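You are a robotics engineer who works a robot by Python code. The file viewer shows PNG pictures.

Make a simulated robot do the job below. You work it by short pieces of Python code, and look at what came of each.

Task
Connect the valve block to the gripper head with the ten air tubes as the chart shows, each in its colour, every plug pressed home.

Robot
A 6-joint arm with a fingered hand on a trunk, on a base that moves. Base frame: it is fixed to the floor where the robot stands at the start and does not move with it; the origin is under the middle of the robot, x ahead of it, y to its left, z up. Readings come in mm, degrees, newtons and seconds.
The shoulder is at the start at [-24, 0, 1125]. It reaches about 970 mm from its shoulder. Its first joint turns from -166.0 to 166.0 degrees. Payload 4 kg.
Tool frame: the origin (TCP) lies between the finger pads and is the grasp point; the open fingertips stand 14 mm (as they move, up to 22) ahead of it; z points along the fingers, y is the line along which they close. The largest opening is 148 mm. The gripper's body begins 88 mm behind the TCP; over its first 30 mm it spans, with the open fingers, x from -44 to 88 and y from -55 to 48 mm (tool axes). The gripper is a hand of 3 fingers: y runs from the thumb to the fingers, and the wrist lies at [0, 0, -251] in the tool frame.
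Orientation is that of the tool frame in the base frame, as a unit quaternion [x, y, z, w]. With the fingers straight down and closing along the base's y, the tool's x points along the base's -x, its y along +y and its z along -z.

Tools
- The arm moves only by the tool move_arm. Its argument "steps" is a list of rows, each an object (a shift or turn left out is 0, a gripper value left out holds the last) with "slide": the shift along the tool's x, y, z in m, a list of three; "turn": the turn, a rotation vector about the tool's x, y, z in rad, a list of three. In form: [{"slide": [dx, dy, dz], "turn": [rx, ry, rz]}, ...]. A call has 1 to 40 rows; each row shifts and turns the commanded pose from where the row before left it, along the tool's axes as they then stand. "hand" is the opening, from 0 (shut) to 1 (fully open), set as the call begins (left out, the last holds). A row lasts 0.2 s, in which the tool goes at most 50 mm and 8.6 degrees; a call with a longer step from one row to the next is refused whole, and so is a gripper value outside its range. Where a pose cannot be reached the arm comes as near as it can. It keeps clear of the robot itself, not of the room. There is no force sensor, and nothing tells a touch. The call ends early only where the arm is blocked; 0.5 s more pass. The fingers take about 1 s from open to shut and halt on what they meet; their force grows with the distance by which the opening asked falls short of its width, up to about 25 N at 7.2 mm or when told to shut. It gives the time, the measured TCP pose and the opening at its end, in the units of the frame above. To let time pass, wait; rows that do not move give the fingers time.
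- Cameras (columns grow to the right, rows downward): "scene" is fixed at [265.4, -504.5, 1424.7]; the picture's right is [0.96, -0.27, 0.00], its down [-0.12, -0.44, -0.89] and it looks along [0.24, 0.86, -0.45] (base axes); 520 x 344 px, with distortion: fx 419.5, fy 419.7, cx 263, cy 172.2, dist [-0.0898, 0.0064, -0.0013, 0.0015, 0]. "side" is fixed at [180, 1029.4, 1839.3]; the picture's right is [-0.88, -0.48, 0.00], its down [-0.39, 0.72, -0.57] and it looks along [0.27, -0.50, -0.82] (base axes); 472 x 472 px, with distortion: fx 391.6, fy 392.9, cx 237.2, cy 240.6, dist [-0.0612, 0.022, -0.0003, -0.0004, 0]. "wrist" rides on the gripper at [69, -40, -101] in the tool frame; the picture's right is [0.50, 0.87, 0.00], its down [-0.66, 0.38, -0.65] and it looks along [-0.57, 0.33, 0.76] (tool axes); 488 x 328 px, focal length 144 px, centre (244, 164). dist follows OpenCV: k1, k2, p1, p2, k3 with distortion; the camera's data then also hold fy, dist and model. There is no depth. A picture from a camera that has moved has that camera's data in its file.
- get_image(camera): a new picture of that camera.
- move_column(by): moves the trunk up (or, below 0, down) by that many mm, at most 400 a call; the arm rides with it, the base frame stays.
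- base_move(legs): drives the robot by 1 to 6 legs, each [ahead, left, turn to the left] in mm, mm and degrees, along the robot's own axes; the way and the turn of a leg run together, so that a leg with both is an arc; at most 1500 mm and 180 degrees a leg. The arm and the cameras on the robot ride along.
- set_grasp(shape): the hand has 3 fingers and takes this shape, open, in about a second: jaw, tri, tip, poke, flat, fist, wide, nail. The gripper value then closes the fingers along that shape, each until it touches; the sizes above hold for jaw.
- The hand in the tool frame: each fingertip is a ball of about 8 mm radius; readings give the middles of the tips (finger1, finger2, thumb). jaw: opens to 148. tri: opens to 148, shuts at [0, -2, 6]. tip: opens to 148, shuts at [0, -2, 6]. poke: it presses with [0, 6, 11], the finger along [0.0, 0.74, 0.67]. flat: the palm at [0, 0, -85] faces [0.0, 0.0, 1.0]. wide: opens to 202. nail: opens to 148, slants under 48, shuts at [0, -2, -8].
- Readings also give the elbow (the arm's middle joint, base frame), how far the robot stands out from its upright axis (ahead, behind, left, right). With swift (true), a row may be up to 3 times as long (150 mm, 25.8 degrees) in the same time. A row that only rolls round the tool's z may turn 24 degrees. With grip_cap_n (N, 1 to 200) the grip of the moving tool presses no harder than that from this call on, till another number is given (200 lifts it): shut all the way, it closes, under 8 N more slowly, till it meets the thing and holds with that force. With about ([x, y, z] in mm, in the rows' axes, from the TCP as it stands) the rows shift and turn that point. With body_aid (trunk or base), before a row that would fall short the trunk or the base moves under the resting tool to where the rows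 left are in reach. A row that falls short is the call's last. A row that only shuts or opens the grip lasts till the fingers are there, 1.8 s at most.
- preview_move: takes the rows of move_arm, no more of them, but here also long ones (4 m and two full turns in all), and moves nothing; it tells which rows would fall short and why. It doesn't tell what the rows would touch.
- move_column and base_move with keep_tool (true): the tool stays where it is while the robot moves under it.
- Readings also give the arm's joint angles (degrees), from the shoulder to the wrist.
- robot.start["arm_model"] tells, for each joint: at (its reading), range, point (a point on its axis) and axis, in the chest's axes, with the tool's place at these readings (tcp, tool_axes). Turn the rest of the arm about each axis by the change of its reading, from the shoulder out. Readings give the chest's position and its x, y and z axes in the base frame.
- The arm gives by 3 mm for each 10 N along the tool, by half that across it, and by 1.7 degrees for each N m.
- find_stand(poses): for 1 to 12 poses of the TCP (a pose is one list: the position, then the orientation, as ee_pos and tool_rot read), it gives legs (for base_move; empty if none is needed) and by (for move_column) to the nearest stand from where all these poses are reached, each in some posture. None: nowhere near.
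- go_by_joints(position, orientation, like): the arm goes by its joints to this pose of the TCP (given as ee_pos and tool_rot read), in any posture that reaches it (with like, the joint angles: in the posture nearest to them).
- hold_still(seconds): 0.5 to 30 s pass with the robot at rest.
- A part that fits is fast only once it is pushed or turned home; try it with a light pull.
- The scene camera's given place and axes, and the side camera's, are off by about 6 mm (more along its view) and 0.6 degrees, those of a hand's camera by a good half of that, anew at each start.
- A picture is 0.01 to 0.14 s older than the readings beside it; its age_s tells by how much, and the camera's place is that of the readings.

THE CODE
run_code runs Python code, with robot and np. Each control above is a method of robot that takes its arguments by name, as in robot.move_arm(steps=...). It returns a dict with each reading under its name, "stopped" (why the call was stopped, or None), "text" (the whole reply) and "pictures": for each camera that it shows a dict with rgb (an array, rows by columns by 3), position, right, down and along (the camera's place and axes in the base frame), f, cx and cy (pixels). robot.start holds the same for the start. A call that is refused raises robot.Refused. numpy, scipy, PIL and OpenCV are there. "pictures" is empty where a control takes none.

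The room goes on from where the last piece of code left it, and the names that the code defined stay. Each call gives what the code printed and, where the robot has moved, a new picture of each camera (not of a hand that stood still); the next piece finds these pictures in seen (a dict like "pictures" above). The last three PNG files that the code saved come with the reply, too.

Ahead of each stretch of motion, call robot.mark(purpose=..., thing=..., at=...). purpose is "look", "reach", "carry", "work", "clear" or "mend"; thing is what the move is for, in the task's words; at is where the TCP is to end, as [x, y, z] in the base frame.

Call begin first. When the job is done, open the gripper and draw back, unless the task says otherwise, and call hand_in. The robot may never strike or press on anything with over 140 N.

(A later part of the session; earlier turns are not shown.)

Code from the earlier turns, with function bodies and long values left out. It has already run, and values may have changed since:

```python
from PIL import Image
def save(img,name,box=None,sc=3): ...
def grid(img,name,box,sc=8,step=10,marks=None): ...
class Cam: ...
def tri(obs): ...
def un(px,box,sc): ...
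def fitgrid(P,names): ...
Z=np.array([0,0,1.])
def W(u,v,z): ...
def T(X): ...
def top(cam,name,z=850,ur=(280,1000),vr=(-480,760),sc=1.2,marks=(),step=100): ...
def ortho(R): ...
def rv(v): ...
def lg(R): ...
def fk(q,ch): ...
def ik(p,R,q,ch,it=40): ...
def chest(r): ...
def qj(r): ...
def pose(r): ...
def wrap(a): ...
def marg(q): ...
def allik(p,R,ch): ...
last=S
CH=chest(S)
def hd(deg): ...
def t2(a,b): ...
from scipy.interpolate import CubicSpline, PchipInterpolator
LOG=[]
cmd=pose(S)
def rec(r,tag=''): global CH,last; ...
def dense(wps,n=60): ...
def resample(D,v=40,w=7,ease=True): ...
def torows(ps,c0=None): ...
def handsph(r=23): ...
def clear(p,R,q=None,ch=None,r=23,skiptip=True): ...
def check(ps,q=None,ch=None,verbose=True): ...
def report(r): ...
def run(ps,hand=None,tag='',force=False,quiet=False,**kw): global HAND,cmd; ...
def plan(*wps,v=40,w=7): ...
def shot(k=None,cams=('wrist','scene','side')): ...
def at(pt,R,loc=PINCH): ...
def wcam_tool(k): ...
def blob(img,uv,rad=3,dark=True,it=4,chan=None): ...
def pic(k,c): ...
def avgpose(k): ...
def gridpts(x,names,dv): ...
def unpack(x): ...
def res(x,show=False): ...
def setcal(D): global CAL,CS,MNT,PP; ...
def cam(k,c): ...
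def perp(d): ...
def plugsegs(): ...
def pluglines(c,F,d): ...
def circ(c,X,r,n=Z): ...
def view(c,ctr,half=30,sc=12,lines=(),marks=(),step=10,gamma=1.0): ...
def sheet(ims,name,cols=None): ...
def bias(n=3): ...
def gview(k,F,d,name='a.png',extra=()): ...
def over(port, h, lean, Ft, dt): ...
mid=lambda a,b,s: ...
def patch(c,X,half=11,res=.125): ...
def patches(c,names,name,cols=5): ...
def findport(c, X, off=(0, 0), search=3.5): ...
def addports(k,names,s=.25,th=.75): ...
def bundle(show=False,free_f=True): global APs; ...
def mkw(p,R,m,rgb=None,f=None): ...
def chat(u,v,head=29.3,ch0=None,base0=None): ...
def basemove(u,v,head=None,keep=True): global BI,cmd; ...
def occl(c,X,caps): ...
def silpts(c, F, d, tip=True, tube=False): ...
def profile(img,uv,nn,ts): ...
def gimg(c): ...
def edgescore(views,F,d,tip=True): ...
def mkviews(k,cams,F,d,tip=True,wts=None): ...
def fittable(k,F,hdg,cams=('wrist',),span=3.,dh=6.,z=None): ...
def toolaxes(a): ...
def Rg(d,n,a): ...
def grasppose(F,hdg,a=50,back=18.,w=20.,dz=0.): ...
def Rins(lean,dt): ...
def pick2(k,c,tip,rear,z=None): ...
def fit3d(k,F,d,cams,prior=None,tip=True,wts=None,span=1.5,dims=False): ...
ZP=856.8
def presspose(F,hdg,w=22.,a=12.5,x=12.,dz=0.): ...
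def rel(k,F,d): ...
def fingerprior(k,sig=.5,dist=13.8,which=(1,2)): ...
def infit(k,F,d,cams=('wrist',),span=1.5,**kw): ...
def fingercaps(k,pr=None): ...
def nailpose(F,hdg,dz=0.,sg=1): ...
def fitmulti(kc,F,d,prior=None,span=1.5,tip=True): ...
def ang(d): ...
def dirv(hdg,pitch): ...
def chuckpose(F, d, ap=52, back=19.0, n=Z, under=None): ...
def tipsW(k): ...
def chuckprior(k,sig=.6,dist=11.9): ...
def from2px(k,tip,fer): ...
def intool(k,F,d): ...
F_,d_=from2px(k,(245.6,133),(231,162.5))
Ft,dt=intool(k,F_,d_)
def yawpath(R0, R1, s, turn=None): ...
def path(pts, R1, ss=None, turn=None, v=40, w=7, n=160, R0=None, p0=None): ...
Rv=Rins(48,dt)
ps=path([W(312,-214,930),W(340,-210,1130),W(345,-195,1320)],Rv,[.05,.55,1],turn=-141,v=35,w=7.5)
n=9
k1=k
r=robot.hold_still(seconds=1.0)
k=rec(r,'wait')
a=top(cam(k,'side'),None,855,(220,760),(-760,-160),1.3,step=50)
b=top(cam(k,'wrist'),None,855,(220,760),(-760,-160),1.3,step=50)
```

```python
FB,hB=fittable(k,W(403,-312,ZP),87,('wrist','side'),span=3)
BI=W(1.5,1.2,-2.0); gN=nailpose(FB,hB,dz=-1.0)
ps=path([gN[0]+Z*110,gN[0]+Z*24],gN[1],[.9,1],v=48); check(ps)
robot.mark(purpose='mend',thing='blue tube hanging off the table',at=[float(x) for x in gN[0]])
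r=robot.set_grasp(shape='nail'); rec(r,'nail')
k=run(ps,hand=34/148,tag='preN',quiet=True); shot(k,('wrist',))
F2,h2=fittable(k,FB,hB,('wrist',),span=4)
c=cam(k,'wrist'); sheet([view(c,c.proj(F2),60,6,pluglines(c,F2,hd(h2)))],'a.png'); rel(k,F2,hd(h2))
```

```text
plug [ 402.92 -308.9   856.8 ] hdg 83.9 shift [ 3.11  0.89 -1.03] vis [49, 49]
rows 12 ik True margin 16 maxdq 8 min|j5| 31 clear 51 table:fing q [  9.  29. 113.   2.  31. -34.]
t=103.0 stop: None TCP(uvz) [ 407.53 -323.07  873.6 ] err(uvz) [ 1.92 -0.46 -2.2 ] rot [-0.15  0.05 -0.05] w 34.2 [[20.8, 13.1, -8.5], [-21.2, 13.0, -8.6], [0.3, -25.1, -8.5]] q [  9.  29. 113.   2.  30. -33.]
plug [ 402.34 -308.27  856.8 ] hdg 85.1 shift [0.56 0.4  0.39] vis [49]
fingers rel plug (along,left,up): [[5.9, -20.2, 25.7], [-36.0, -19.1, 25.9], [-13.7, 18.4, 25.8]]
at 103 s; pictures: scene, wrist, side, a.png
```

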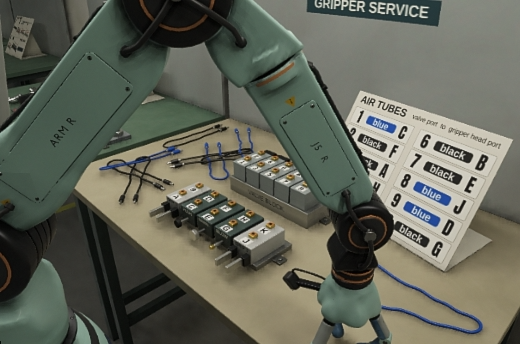

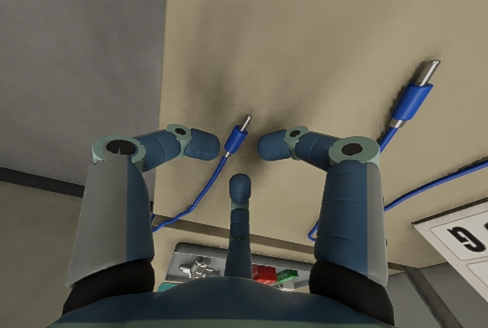

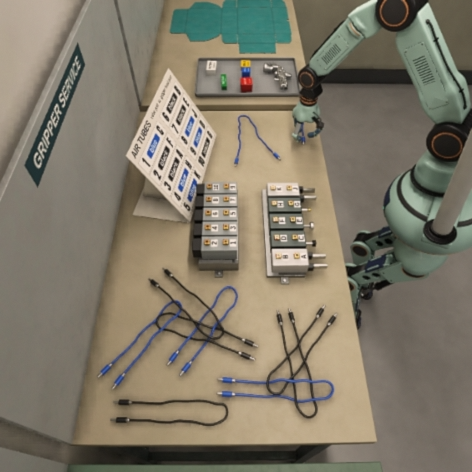

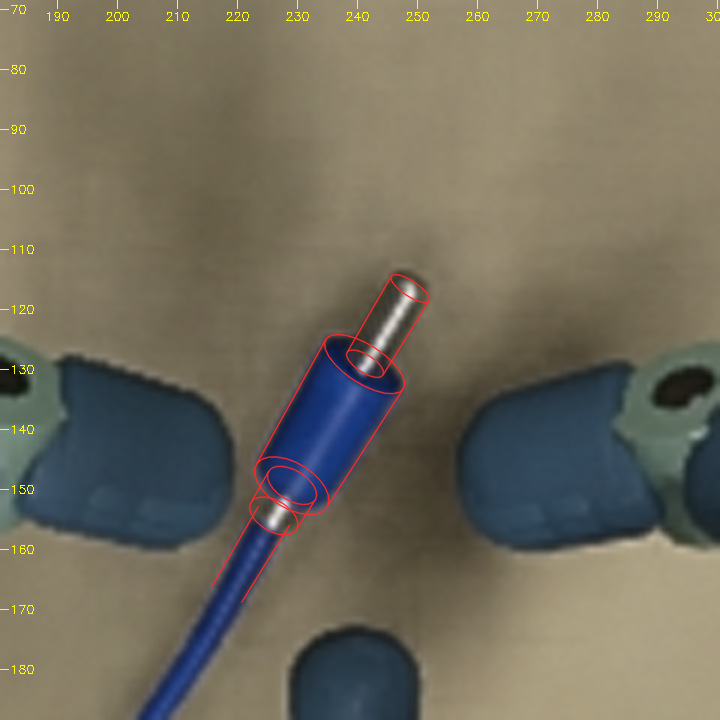

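```python
BI=(BI+avgpose(k)[0]-cmd[0])/2; FB,hB=F2,h2
gN=nailpose(FB,hB,dz=-1.0)
k=run(plan(gN,v=9),tag='downN',force=True); LOG[k]['touch']=True
k=run([cmd]*3,hand=0,grip_cap_n=5,tag='shutN',force=True); LOG[k]['touch']=True
g1=nailpose(W(600,-190,ZP),45,dz=45)
robot.mark(purpose='mend',thing='blue tube hanging off the table',at=[float(x) for x in g1[0]])
if last['grip_width']>11:
    k=run(path([cmd[0]+W(5,8,20),W(480,-262,893),g1[0]],g1[1],[.05,.6,1],v=22),tag='pull')
shot()
a=top(cam(k,'side'),None,855,(220,760),(-660,-60),1.3,step=50); sheet([a,grid(pic(k,'wrist'),None,(120,60,360,280),3,20)],'a.png')
```

```text
rows 5 ik True margin 34 maxdq 1 min|j5| 27 clear 27 table:fing q [  9.  32. 113.   3.  27. -35.]
t=104.2 stop: None TCP(uvz) [ 406.54 -320.34  848.5 ] err(uvz) [ 1.55  0.58 -3.17] rot [ 0.26 -0.25  0.12] w 34.3 [[20.8, 13.1, -8.5], [-21.2, 13.0, -8.6], [0.3, -25.1, -8.5]] q [  9.  32. 113.   3.  27. -36.]
rows 3 ik True margin 34 maxdq 1 min|j5| 27 clear 27 table:fing q [  9.  32. 113.   3.  27. -35.]
t=105.3 stop: None TCP(uvz) [ 406.49 -320.42  848.4 ] err(uvz) [ 1.5   0.5  -3.27] rot [ 0.26 -0.25  0.12] w 18.2 [[14.8, 7.9, -9.2], [-12.9, 7.5, -8.5], [-0.2, -19.0, -8.3]] q [  9.  32. 113.   3.  27. -36.]
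rows 13 ik True margin 33 maxdq 9 min|j5| 29 clear 37 table:fing q [-13.  39.  87.  -2.  47.  30.]
t=108.3 stop: None TCP(uvz) [ 594.97 -200.75  895.8 ] err(uvz) [ 1.36  1.84 -1.87] rot [-0.14  0.21  0.1 ] w 0.0 [[5.7, 3.5, -7.4], [-7.0, 3.2, -7.1], [0.6, -7.7, -8.2]] q [-13.  39.  86.  -3.  47.  30.]
at 108 s; pictures: scene, wrist, side, a.png
```

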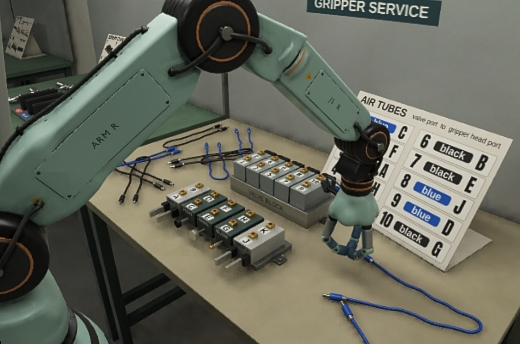

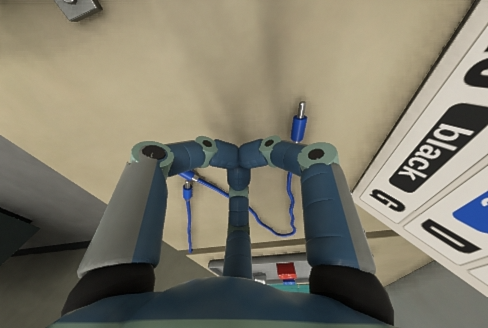

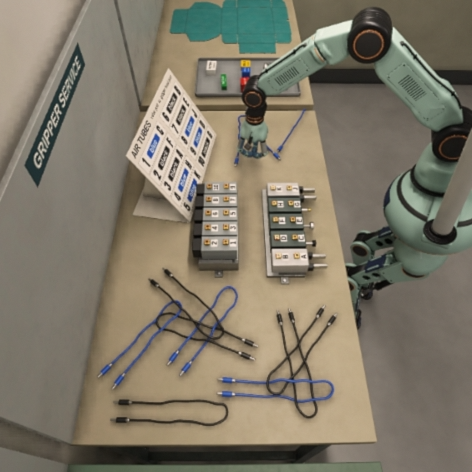

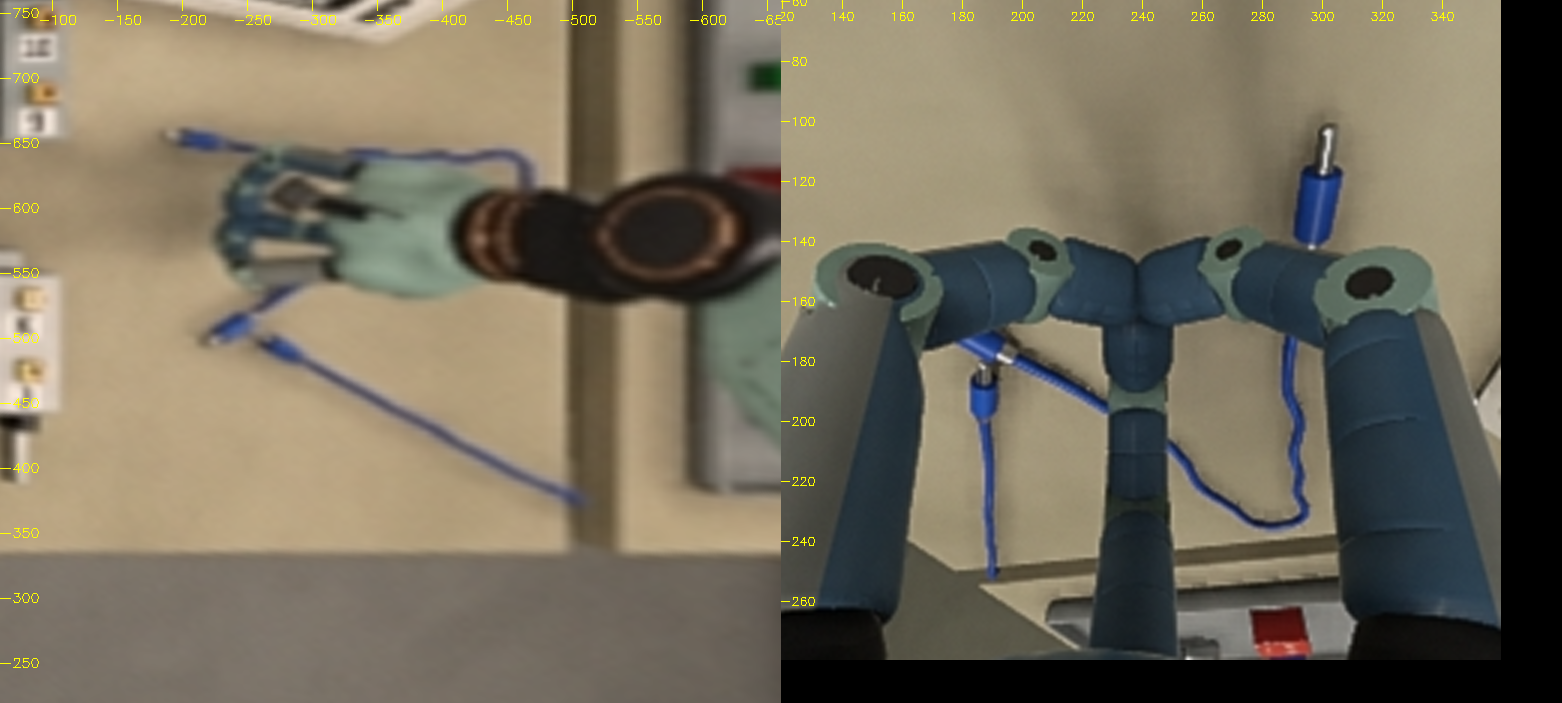

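```python
F_,h_=pick2(k,'side',cam(k,'side').proj(W(502,-253,855)),cam(k,'side').proj(W(484,-290,855)))
FB,hB=fittable(k,F_,h_,('wrist','scene','side'),span=4)
gN=nailpose(FB,hB,dz=-1,sg=-1); gN1=nailpose(FB,hB,dz=-1,sg=1)
print([q.round() for q in allik(*gN,CH)],[q.round() for q in allik(*gN1,CH)])
a=top(cam(k,'scene'),None,856,(420,600),(-380,-160),4,marks=[T(FB)],step=20); b=top(cam(k,'wrist'),None,856,(420,600),(-380,-160),4,marks=[T(FB)],step=20); sheet([a,b],'a.png')
```

```text
plug [ 498.56 -264.23  856.8 ] hdg 59.8 shift [-0.45 -1.53 -1.41] vis [49, 52, 49]
[array([  -1.,   35.,  105.,   -0.,   32., -177.]), array([ -1.,  35., 105., 180., -32.,   3.])] [array([ -1.,  36., 102.,  -0.,  34.,   2.]), array([  -1.,   36.,  102.,  180.,  -34., -178.])]
at 108 s; pictures: a.png
```

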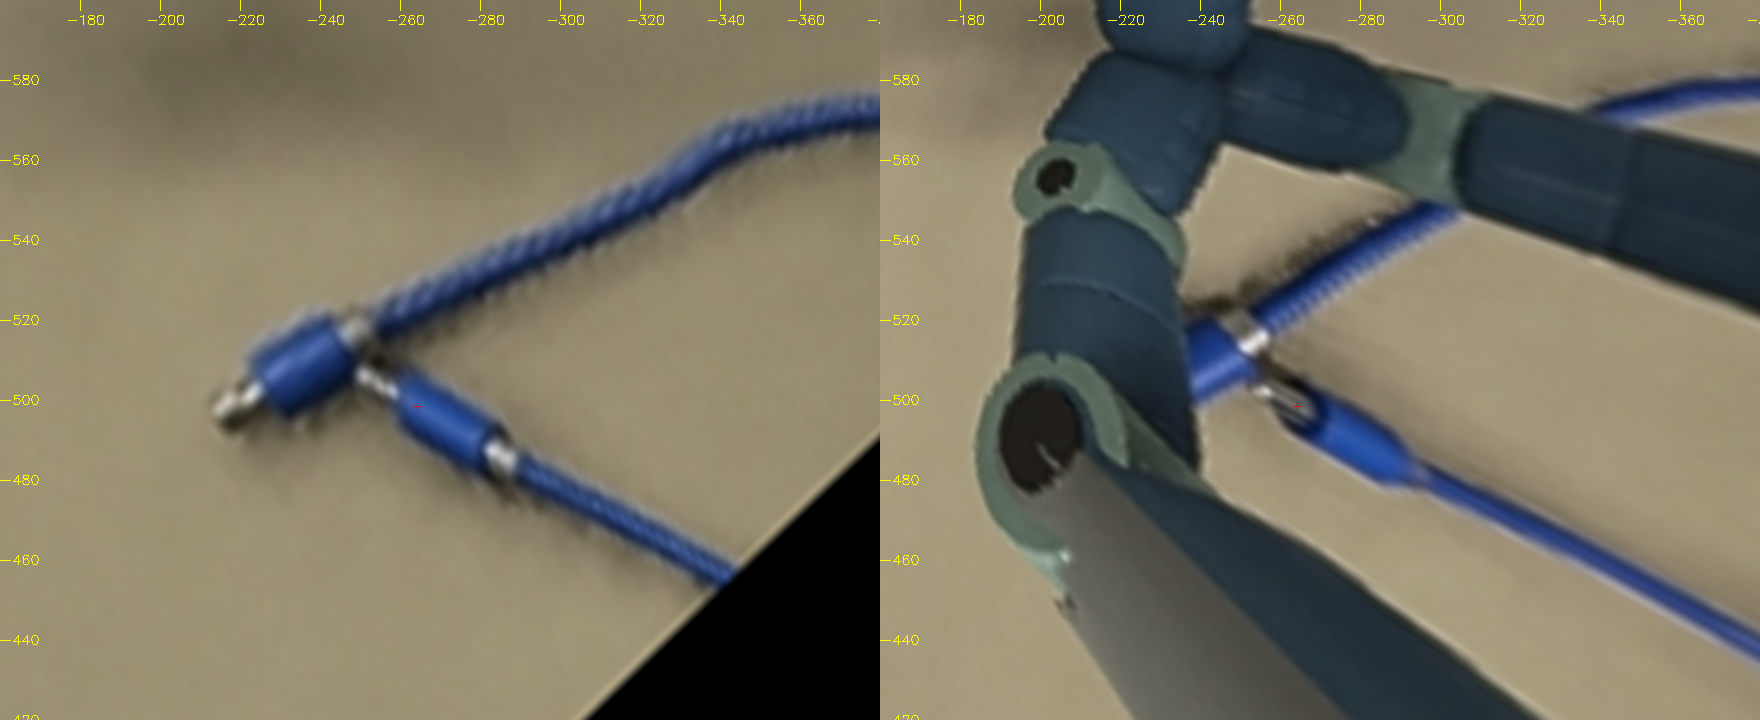

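```python
BI=W(1.4,1.0,-2.4); dB=hd(hB)
gN=nailpose(FB,hB,dz=0)
robot.mark(purpose='mend',thing='blue tube hanging off the table',at=[float(x) for x in gN[0]])
ps=path([gN[0]-35*dB+Z*28,gN[0]-35*dB+Z*4,gN[0]-20*dB+Z*.6,gN[0]+Z*.5],gN[1],[1,1,1,1],v=18)
k=run(ps,hand=34/148,tag='preN',force=True); shot(k,('wrist','scene'))
F2,h2=fittable(k,FB,hB,('wrist',),span=3); gview(k,F2,hd(h2)); rel(k,F2,hd(h2))
```

```text
rows 14 ik True margin 45 maxdq 4 min|j5| 34 clear 29 table:fing q [ -1.  36. 102.  -0.  34.   2.]
t=111.9 stop: None TCP(uvz) [ 495.24 -277.11  852.9 ] err(uvz) [-0.64  1.26 -0.8 ] rot [-0.02 -0.36 -0.09] w 32.8 [[21.7, 13.0, -7.3], [-22.6, 12.3, -8.8], [0.4, -24.7, -8.2]] q [ -1.  36. 102.  -0.  34.   2.]
plug [ 498.72 -263.65  856.8 ] hdg 60.1 shift [0.58 0.11 0.08] vis [49]
tips  [ 518.32 -265.67  859.55  495.38 -303.57  860.96  475.02 -265.06  860.2 ] avg err [ 0.32  0.51 -1.56]
fingers rel plug (along,left,up): [[8.0, -18.0, 2.8], [-36.3, -17.0, 4.2], [-13.0, 19.8, 3.4]]
at 112 s; pictures: scene, wrist, side, a.png
```

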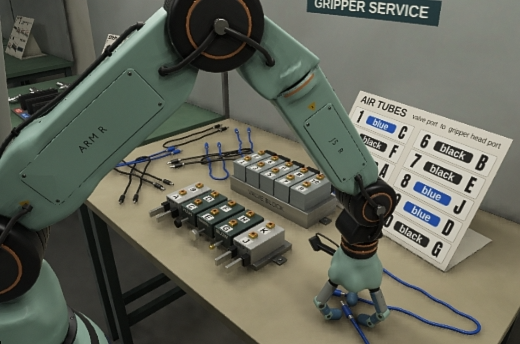

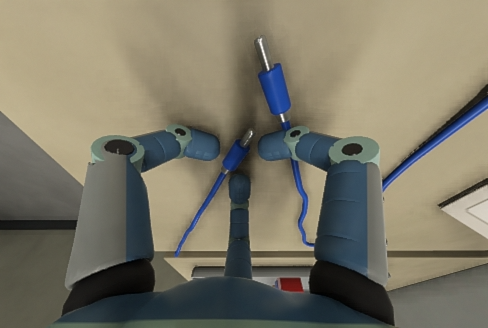

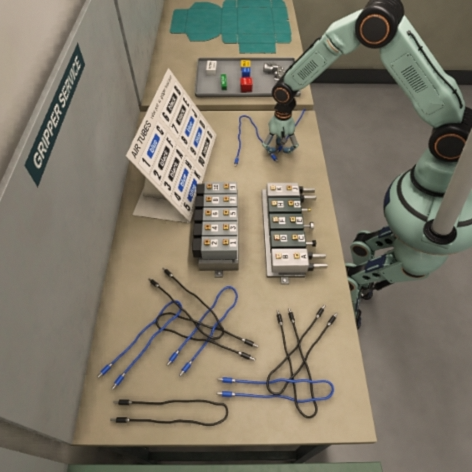

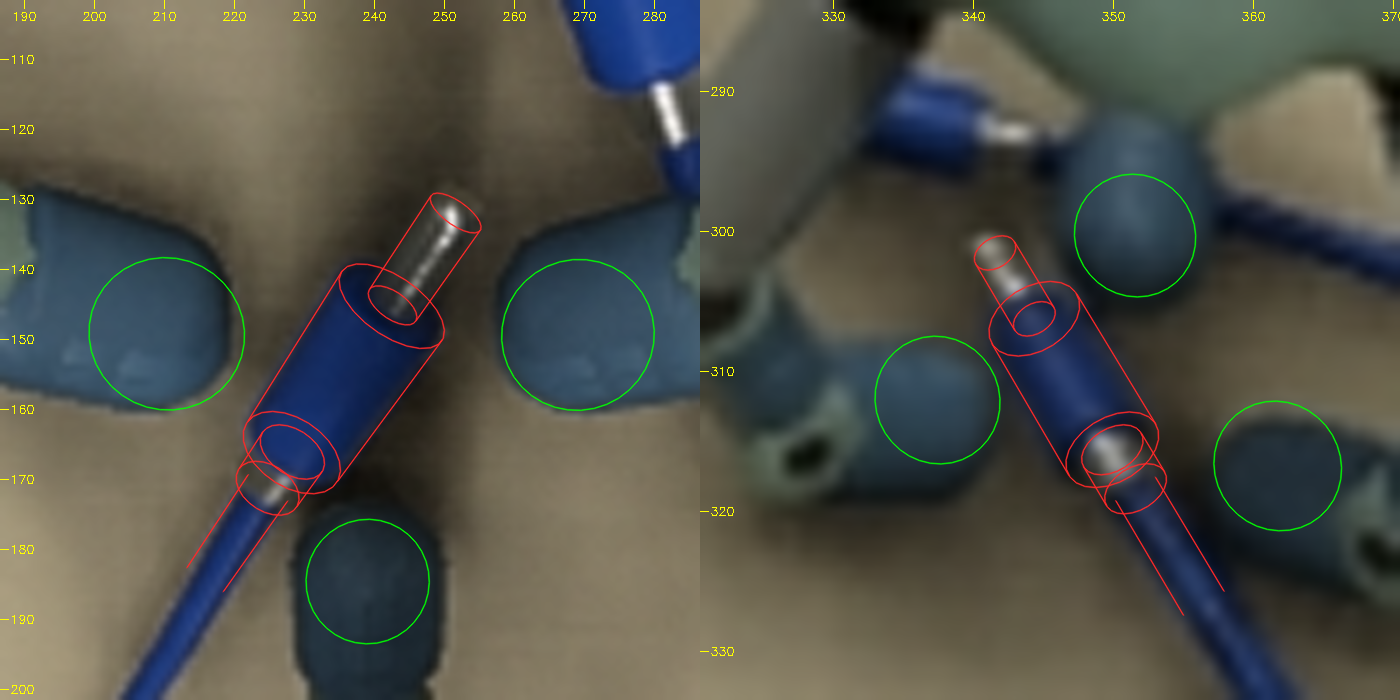

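```python
FB,hB=F2,h2; dB=hd(hB)
tgt=(cmd[0]+dB*1.5-Z*5,cmd[1])
k=run(plan(tgt,v=3),tag='downN',force=True); shot(k,('wrist',)); LOG[k]['touch']=True; rel(k,FB,dB); print(T(avgpose(k)[0]-cmd[0])); ks=[k]
k=run([cmd]*7,hand=0,grip_cap_n=9,tag='shutN',force=True); shot(k,('wrist',)); LOG[k]['touch']=True; rel(k,FB,dB); print(T(avgpose(k)[0]-cmd[0])); ks.append(k)
k=run(plan((cmd[0]+Z*30-dB*2,cmd[1]),v=10),tag='lift',force=True); shot(k,('wrist',)); ks.append(k)
sheet([view(cam(kk,'wrist'),(238,156),42,6) for kk in ks],'a.png')
```

```text
rows 2 ik True margin 45 maxdq 0 min|j5| 34 clear 24 table:fing q [ -1.  37. 102.  -0.  34.   3.]
t=112.8 stop: None TCP(uvz) [ 497.16 -276.35  851.4 ] err(uvz) [0.53 0.72 2.7 ] rot [ 0.01 -0.47 -0.09] w 33.7 [[21.3, 12.0, -7.7], [-22.6, 12.3, -8.8], [0.4, -24.7, -8.2]] q [ -2.  37. 102.  -0.  33.   3.]
fingers rel plug (along,left,up): [[9.3, -17.7, 0.9], [-34.6, -17.7, 1.9], [-11.3, 19.1, 1.1]]
[1.03 0.35 1.18]
rows 7 ik True margin 45 maxdq 0 min|j5| 34 clear 24 table:fing q [ -1.  37. 102.  -0.  34.   3.]
t=114.7 stop: None TCP(uvz) [ 497.1  -276.67  849.4 ] err(uvz) [0.47 0.4  0.7 ] rot [ 0.12 -0.44 -0.09] w 16.5 [[10.9, 6.8, -10.5], [-10.1, 8.4, -10.5], [0.6, -15.7, -9.1]] q [ -1.  37. 102.   0.  33.   2.]
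fingers rel plug (along,left,up): [[-1.2, -13.0, 2.7], [-22.2, -14.5, 2.6], [-11.3, 9.6, 1.1]]
[ 1.45 -0.09  0.19]
rows 5 ik True margin 45 maxdq 1 min|j5| 34 clear 28 table:fing q [ -1.  33. 102.  -0.  37.   2.]
t=116.0 stop: None TCP(uvz) [ 498.04 -277.65  877.6 ] err(uvz) [ 2.4   1.15 -1.1 ] rot [-0.05 -0.25 -0.09] w 15.4 [[10.1, 7.3, -10.9], [-10.1, 8.4, -10.5], [0.6, -15.7, -9.1]] q [ -1.  34. 102.  -0.  36.   2.]
at 116 s; pictures: scene, wrist, side, a.png
```

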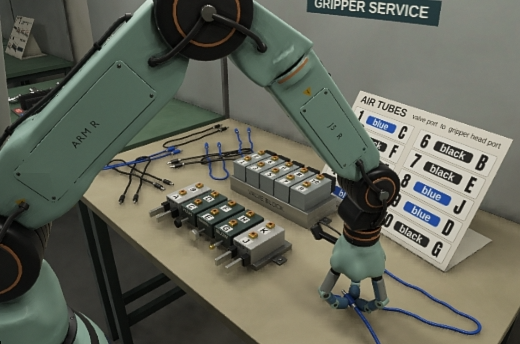

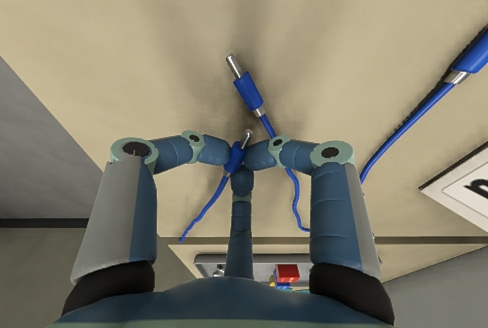

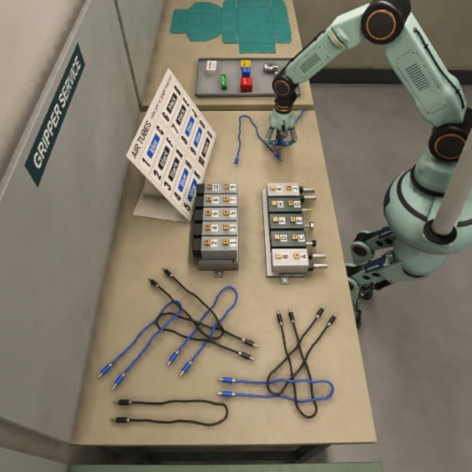

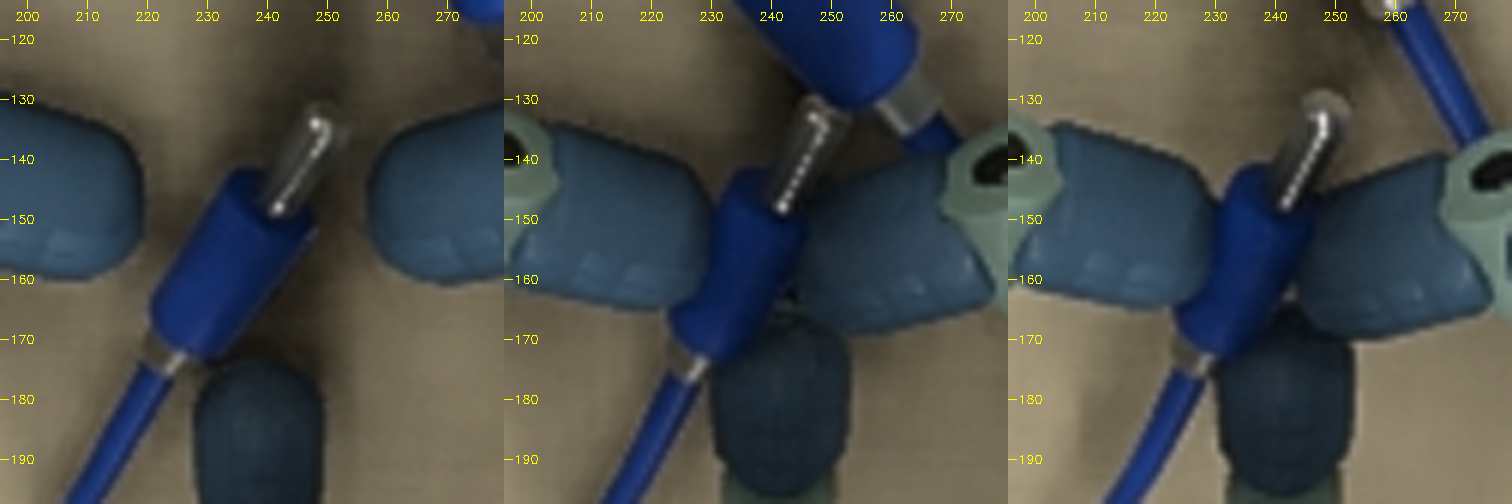

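```python
import time, inspect
print(cmd, T(cmd[0]))
print({k:v for k,v in last.items() if k not in('pictures','text')})
```

```text
(array([568.67,  -0.58, 878.7 ]), array([[ 0.02,  1.  ,  0.  ],
       [ 1.  , -0.02,  0.  ],
       [ 0.  ,  0.  , -1.  ]])) [ 495.64 -278.8   878.7 ]
{'stopped': None, 'time': 116.0, 'ee_pos': [570.2, 1.6, 877.6], 'tool_rot': [0.713, 0.701, 0.002, 0.001], 'grip_width': 15.4, 'shape': 'nail', 'fingertips': [[10.1, 7.3, -10.9], [-10.1, 8.4, -10.5], [0.6, -15.7, -9.1]], 'joint angles': [-1.3, 33.7, 0.0, 101.9, -0.1, 36.5, 2.3], 'elbow': [329.3, -7.9, 1382.7], "joints allow a turn about the tool's z of": [170.0, -170.0], 'trunk travel left (down, up)': [-275.0, 42.0], 'robot x, y, heading': [78.1, -11.3, 0.3], 'stands out': [538.0, 278.0, 364.0, 260.0], 'chest position': [27.1, -11.7, 1129.2], 'chest axes': [[0.9912, 0.001, -0.1323], [-0.001, 1.0, 0.0001], [0.1323, 0.0001, 0.9912]]}
at 116 s; pictures: none, as the robot has not moved
```

```python
k=shot()
Image.fromarray(pic(k,'scene')['rgb'] if isinstance(pic(k,'scene'),dict) else pic(k,'scene')).resize((1560,1032),Image.BICUBIC).save('a.png')
Image.fromarray(cam(k,'side').rgb).resize((1180,1180),Image.BICUBIC).save('b.png')
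Image.fromarray(cam(k,'wrist').rgb).resize((1464,984),Image.BICUBIC).save('c.png')
print(robot.start.keys())
print(robot.start['text'][:3000] if 'text' in robot.start else '')
```

```text
dict_keys(['stopped', 'text', 'time', 'ee_pos', 'tool_rot', 'grip_width', 'shape', 'fingertips', 'joint angles', 'elbow', 'trunk travel left (down, up)', 'robot x, y, heading', 'stands out', 'chest position', 'chest axes', 'pictures', 'arm_model'])
time: 0.0
ee_pos: [344.7, -11.3, 1222.8]
tool_rot: [0.001, 1.0, 0.0, 0.001]
grip_width: 148.0
shape: jaw
fingertips: [[70.6, 41.1, 5.4], [-71.1, 40.7, 6.8], [-0.4, -82.1, 5.6]]
joint angles: [2.0, -9.8, 0.0, 103.1, 0.3, 79.1, -92.0]
elbow: [-0.1, 1.7, 1501.6]
trunk travel left (down, up): [-275.0, 42.0]
robot x, y, heading: [1.8, -0.2, 0.0]
stands out: [428.0, 278.0, 364.0, 260.0]
chest position: [-53.8, 0.1, 1128.4]
chest axes: [[0.9912, 0.0, -0.1322], [0.0, 1.0, 0.0], [0.1322, 0.0, 0.9912]]
at 116 s; pictures: a.png, b.png, c.png
```

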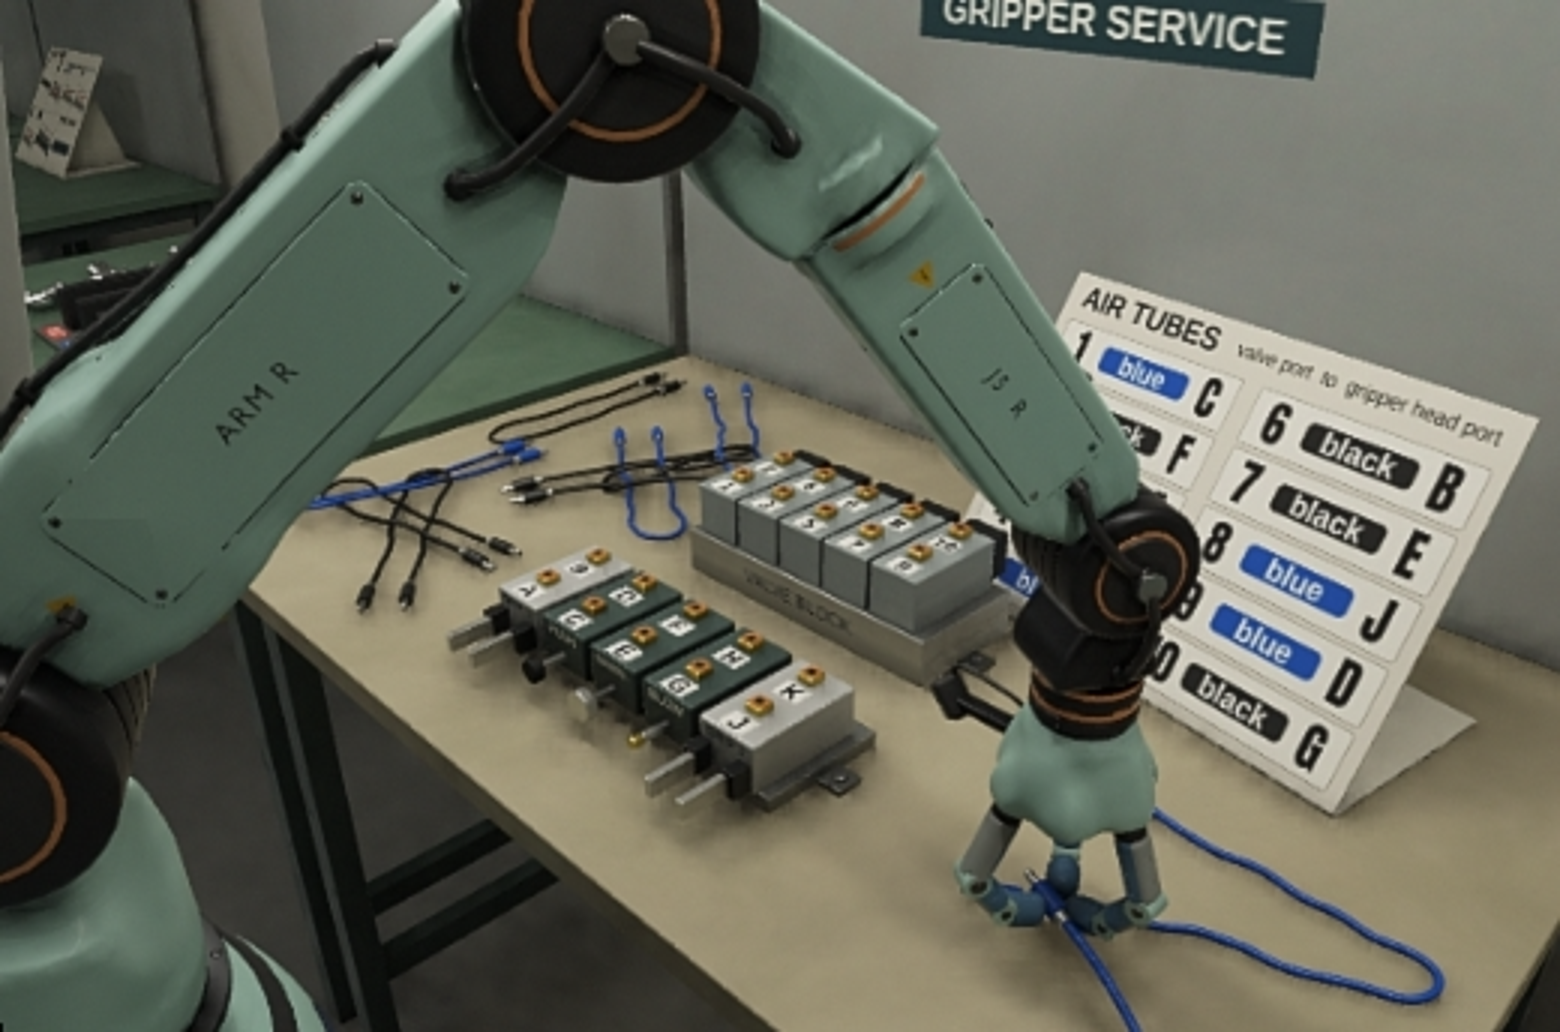

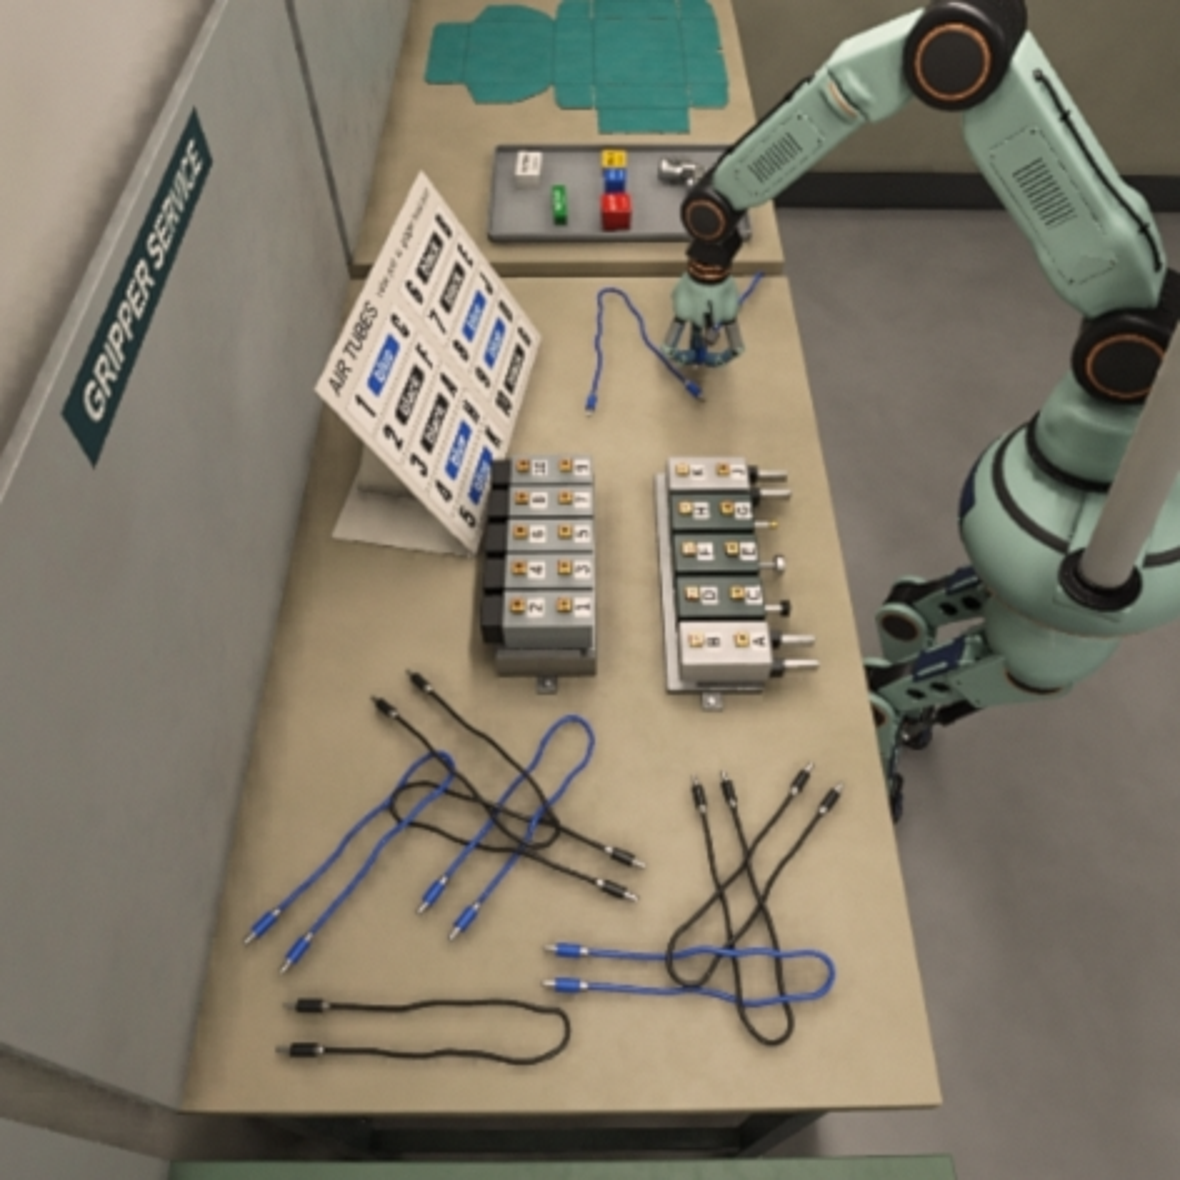

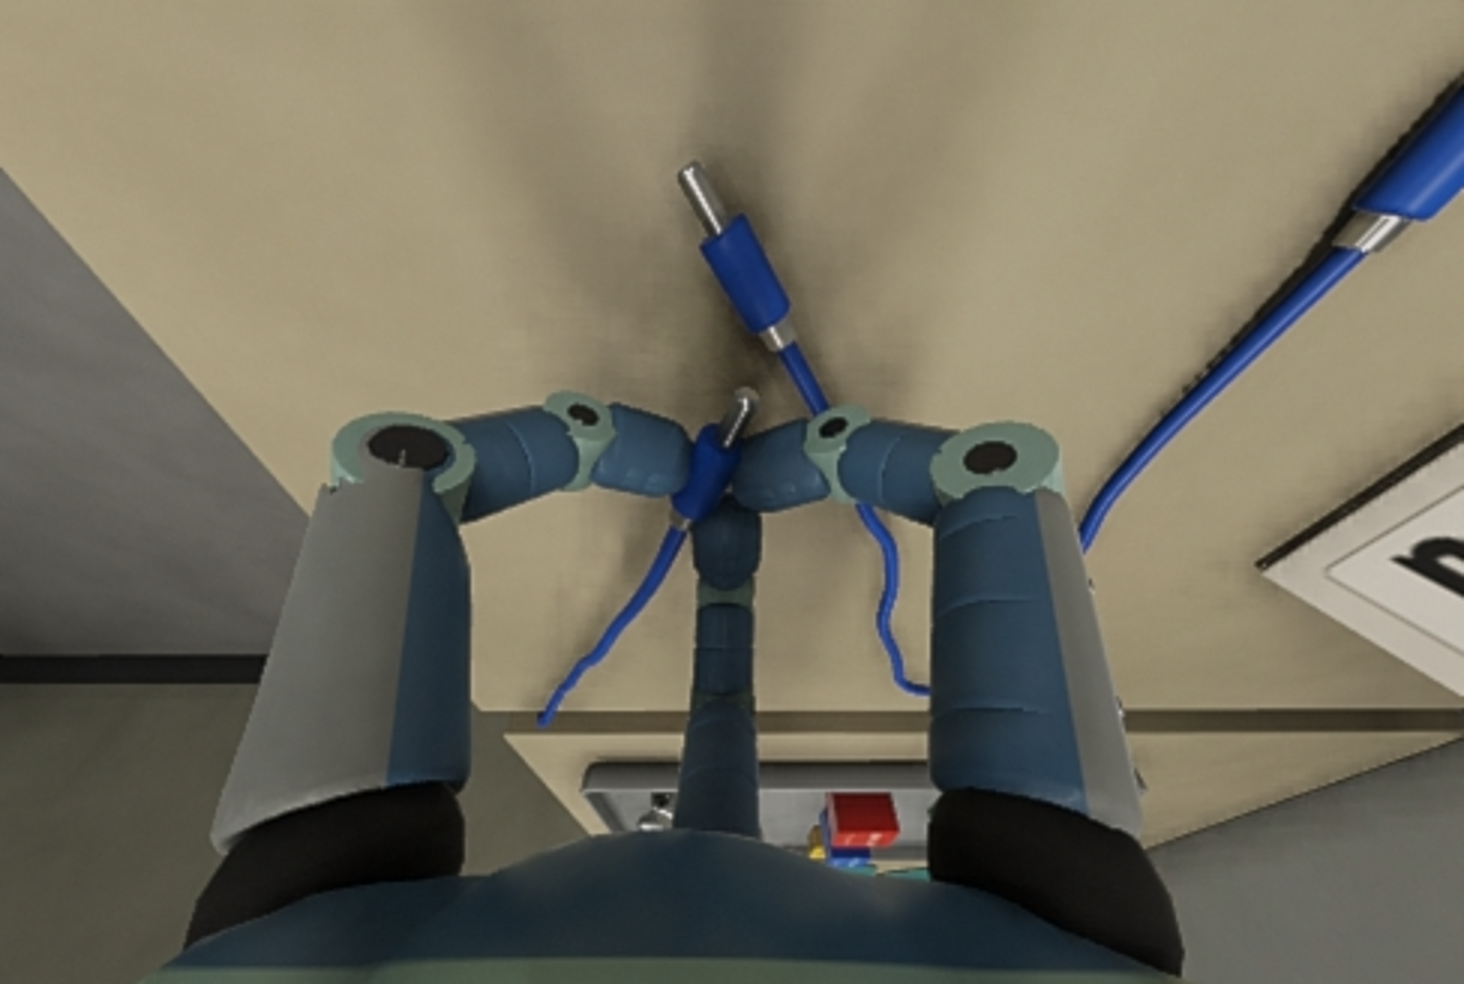

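```python
E=np.array([378,-500,850.]); h0=61.6
def arc(el,r): return W(*E)+r*(np.cos(np.radians(el))*hd(h0)+np.sin(np.radians(el))*Z)
R0=cmd[1]; axp=np.cross(hd(h0),Z)   # +angle lifts the tip
print((rv(axp*np.radians(40))@R0)[:,0], hd(h0))
R1=rv(axp*np.radians(42))@R0
pts=[arc(25,262),arc(45,275),arc(56,320),arc(58,385)]
ps=path(pts,R1,ss=[.35,.7,.92,1],v=25,w=5)
robot.mark(purpose='mend',thing='blue tube',at=[float(x) for x in ps[-1][0]])
print(T(ps[-1][0])); 
k=run(ps,tag='R1 out 1')
```

```text
[0.02 0.77 0.64] [-0.02  1.    0.  ]
[ 475.04 -320.54 1176.5 ]
rows 15 ik True margin 23 maxdq 7 min|j5| 38 clear 64 table:fing q [ 23.  22.  79.  41.  92. -28.]
t=119.5 stop: None TCP(uvz) [ 475.79 -318.72 1174.5 ] err(uvz) [ 0.76  1.82 -2.  ] rot [0.29 0.07 0.18] w 13.2 [[9.1, 6.8, -10.5], [-7.7, 8.0, -9.5], [0.2, -16.2, -8.5]] q [ 23.  22.  79.  41.  92. -28.]
at 120 s; pictures: scene, wrist, side
```

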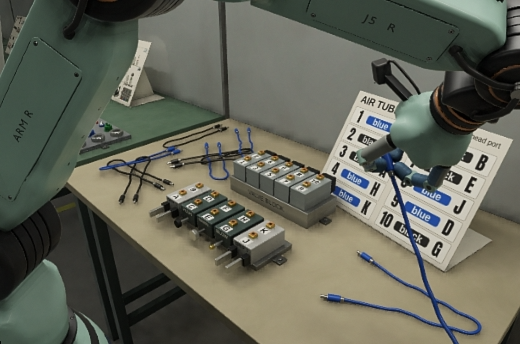

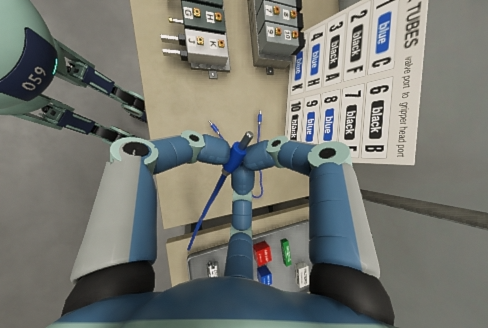

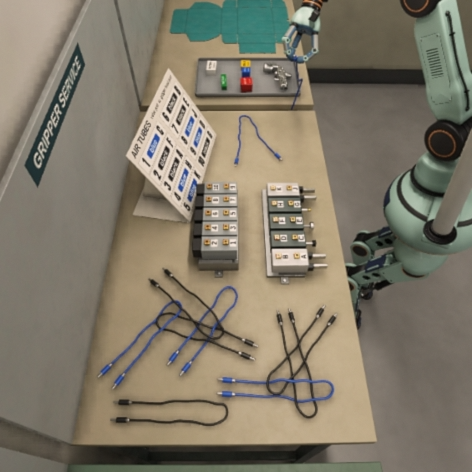

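```python
LOG[k]['pics'].update(seen)
c=cam(k,'wrist'); s=cam(k,'scene'); sd=cam(k,'side')
sheet([view(c,(235,175),80,5),view(s,(395,165),50,8),view(sd,(300,75),50,8)],'a.png',3)
```

```text
at 120 s; pictures: none, as the robot has not moved
```

View a.png

```text
The path a.png is not an absolute path, it should start with `/`. Maybe you meant /a.png?
```

```python
import os
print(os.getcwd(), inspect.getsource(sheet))
sheet([view(c,(235,175),80,5),view(s,(395,165),50,8),view(sd,(300,75),50,8)],'z1.png',3)
```

```text
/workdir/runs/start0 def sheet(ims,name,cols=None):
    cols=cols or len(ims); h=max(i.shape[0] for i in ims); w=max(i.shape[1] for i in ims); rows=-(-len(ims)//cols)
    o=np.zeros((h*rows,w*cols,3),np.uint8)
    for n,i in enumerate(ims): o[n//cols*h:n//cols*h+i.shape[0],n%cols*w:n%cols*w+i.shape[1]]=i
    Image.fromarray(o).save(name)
at 120 s; pictures: none, as the robot has not moved
```

View /workdir/runs/start0/z1.png

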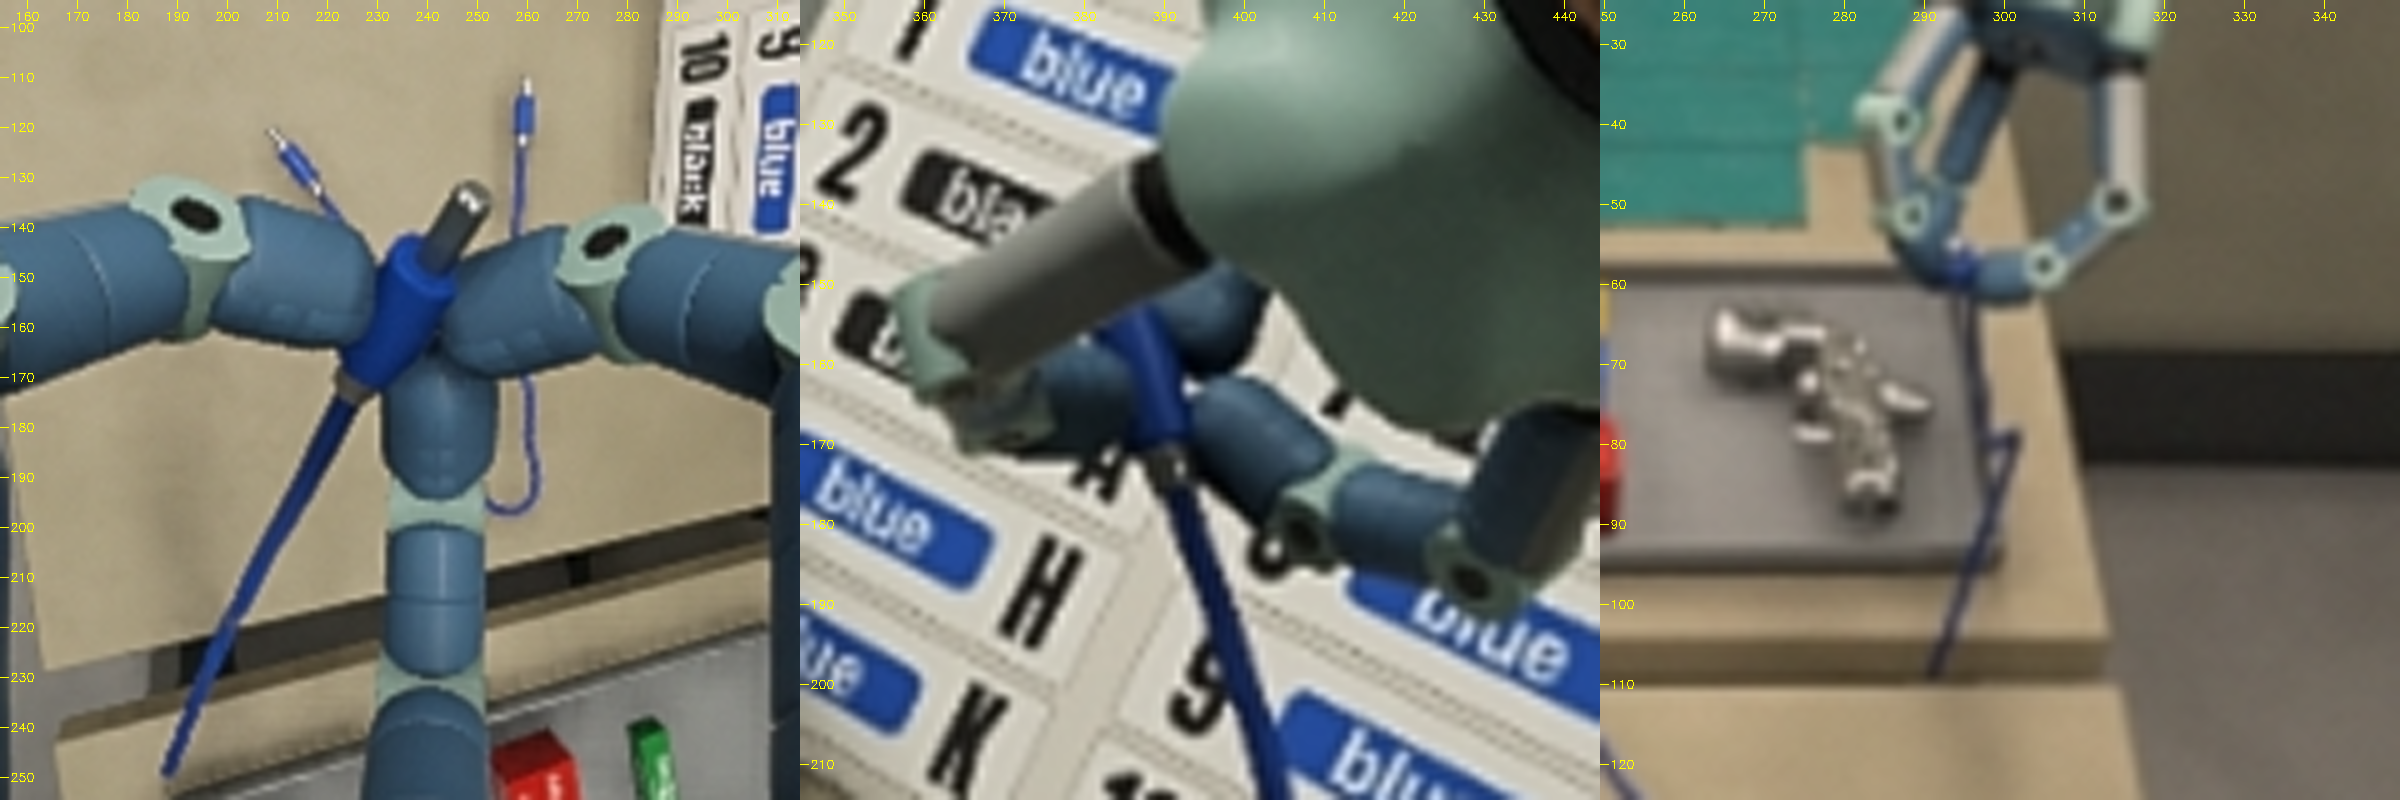

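```python
def tri2(pairs):
    A=np.zeros((3,3)); b=np.zeros(3)
    for cc,px in pairs:
        r=cc.ray(np.array(px,float)); r=r/np.linalg.norm(r); M=np.eye(3)-np.outer(r,r); A+=M; b+=M@cc.p
    X=np.linalg.solve(A,b); return X,[np.round(cc.proj(X)-px,1) for cc,px in pairs]
X,e=tri2([(c,(188,249)),(sd,(302,79))]); print('kink',T(X),e,np.linalg.norm(X-last['ee_pos']))
X2=sd.onz(np.array([291,109.]),850); print('edge',T(X2),np.linalg.norm(X2-X))
X3,e=tri2([(c,(224.5,172.5)),(s,(391,173))]); print('ferrule',T(X3),e)
F,d=from2px(k,(249,134),(224.5,172.5)); intool(k,F,d); print(T(F),T(d), T(F-d*28))
```

```text
kink [ 406.15 -489.57  999.5 ] [array([-0.6,  0.1]), array([-0.3, -0. ])] 254.290800463295
edge [ 427.64 -511.03  850.  ] 152.55554978096472
ferrule [ 463.2  -331.86 1170.31] [array([0.1, 0.1]), array([-0.1,  0. ])]
res [ 0.31  1.05  0.07 -1.12  1.59]
in tool F [ 9.27 -4.36 -1.93] d [0.99 0.01 0.13] a' 8 az 0
[ 475.74 -312.46 1182.09] [0.42 0.71 0.57] [ 463.9  -332.24 1166.2 ]
at 120 s; pictures: none, as the robot has not moved
```

```python
R1=rv(axp*np.radians(52))@R0
ps=path([W(485,-310,1260),W(500,-280,1345)],R1,v=25,w=5)
robot.mark(purpose='mend',thing='blue tube',at=[float(x) for x in ps[-1][0]])
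k=run(ps,tag='R1 out 2')
```

```text
rows 9 ik True margin 5 maxdq 3 min|j5| 94 clear 333 table:fing q [ 22.  21.  58.  54. 110.  -9.]
t=121.9 stop: None TCP(uvz) [ 501.14 -278.25 1342.8 ] err(uvz) [ 1.14  1.75 -2.2 ] rot [-0.08 -0.03  0.22] w 13.6 [[9.1, 6.8, -10.5], [-8.8, 6.8, -10.1], [0.2, -16.2, -8.5]] q [ 22.  21.  58.  54. 110. -10.]
at 122 s; pictures: scene, wrist, side
```

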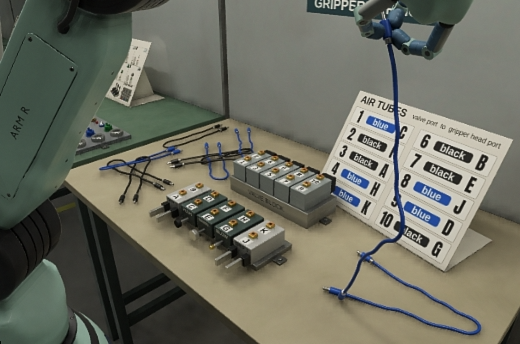

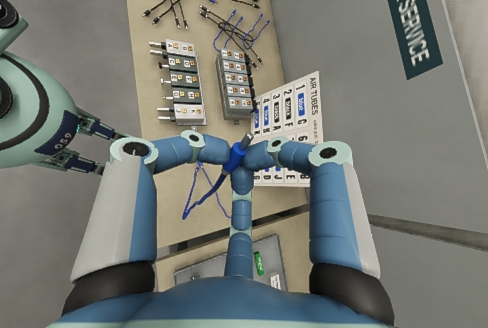

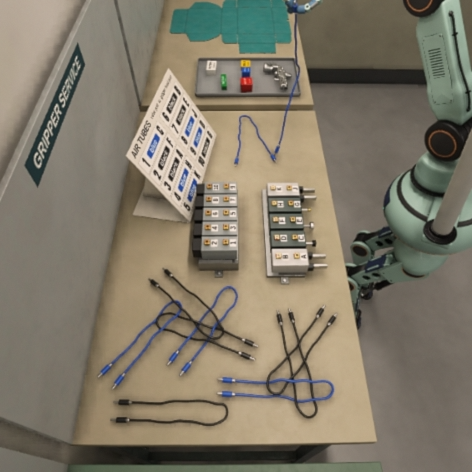

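```python
LOG[k]['pics'].update(seen)
k0=k; r=robot.get_image(camera='scene'); print(r.get('time'))
k=shot()
c=cam(k,'wrist'); s=cam(k,'scene'); sd=cam(k,'side')
sheet([view(c,(220,180),50,6),view(s,(370,260),50,6),view(sd,(280,125),50,6),view(s,(385,40),30,10),view(c,(240,155),30,10),view(sd,(290,30),30,10)],'a.png',3)
```

```text
None
at 123 s; pictures: a.png
```

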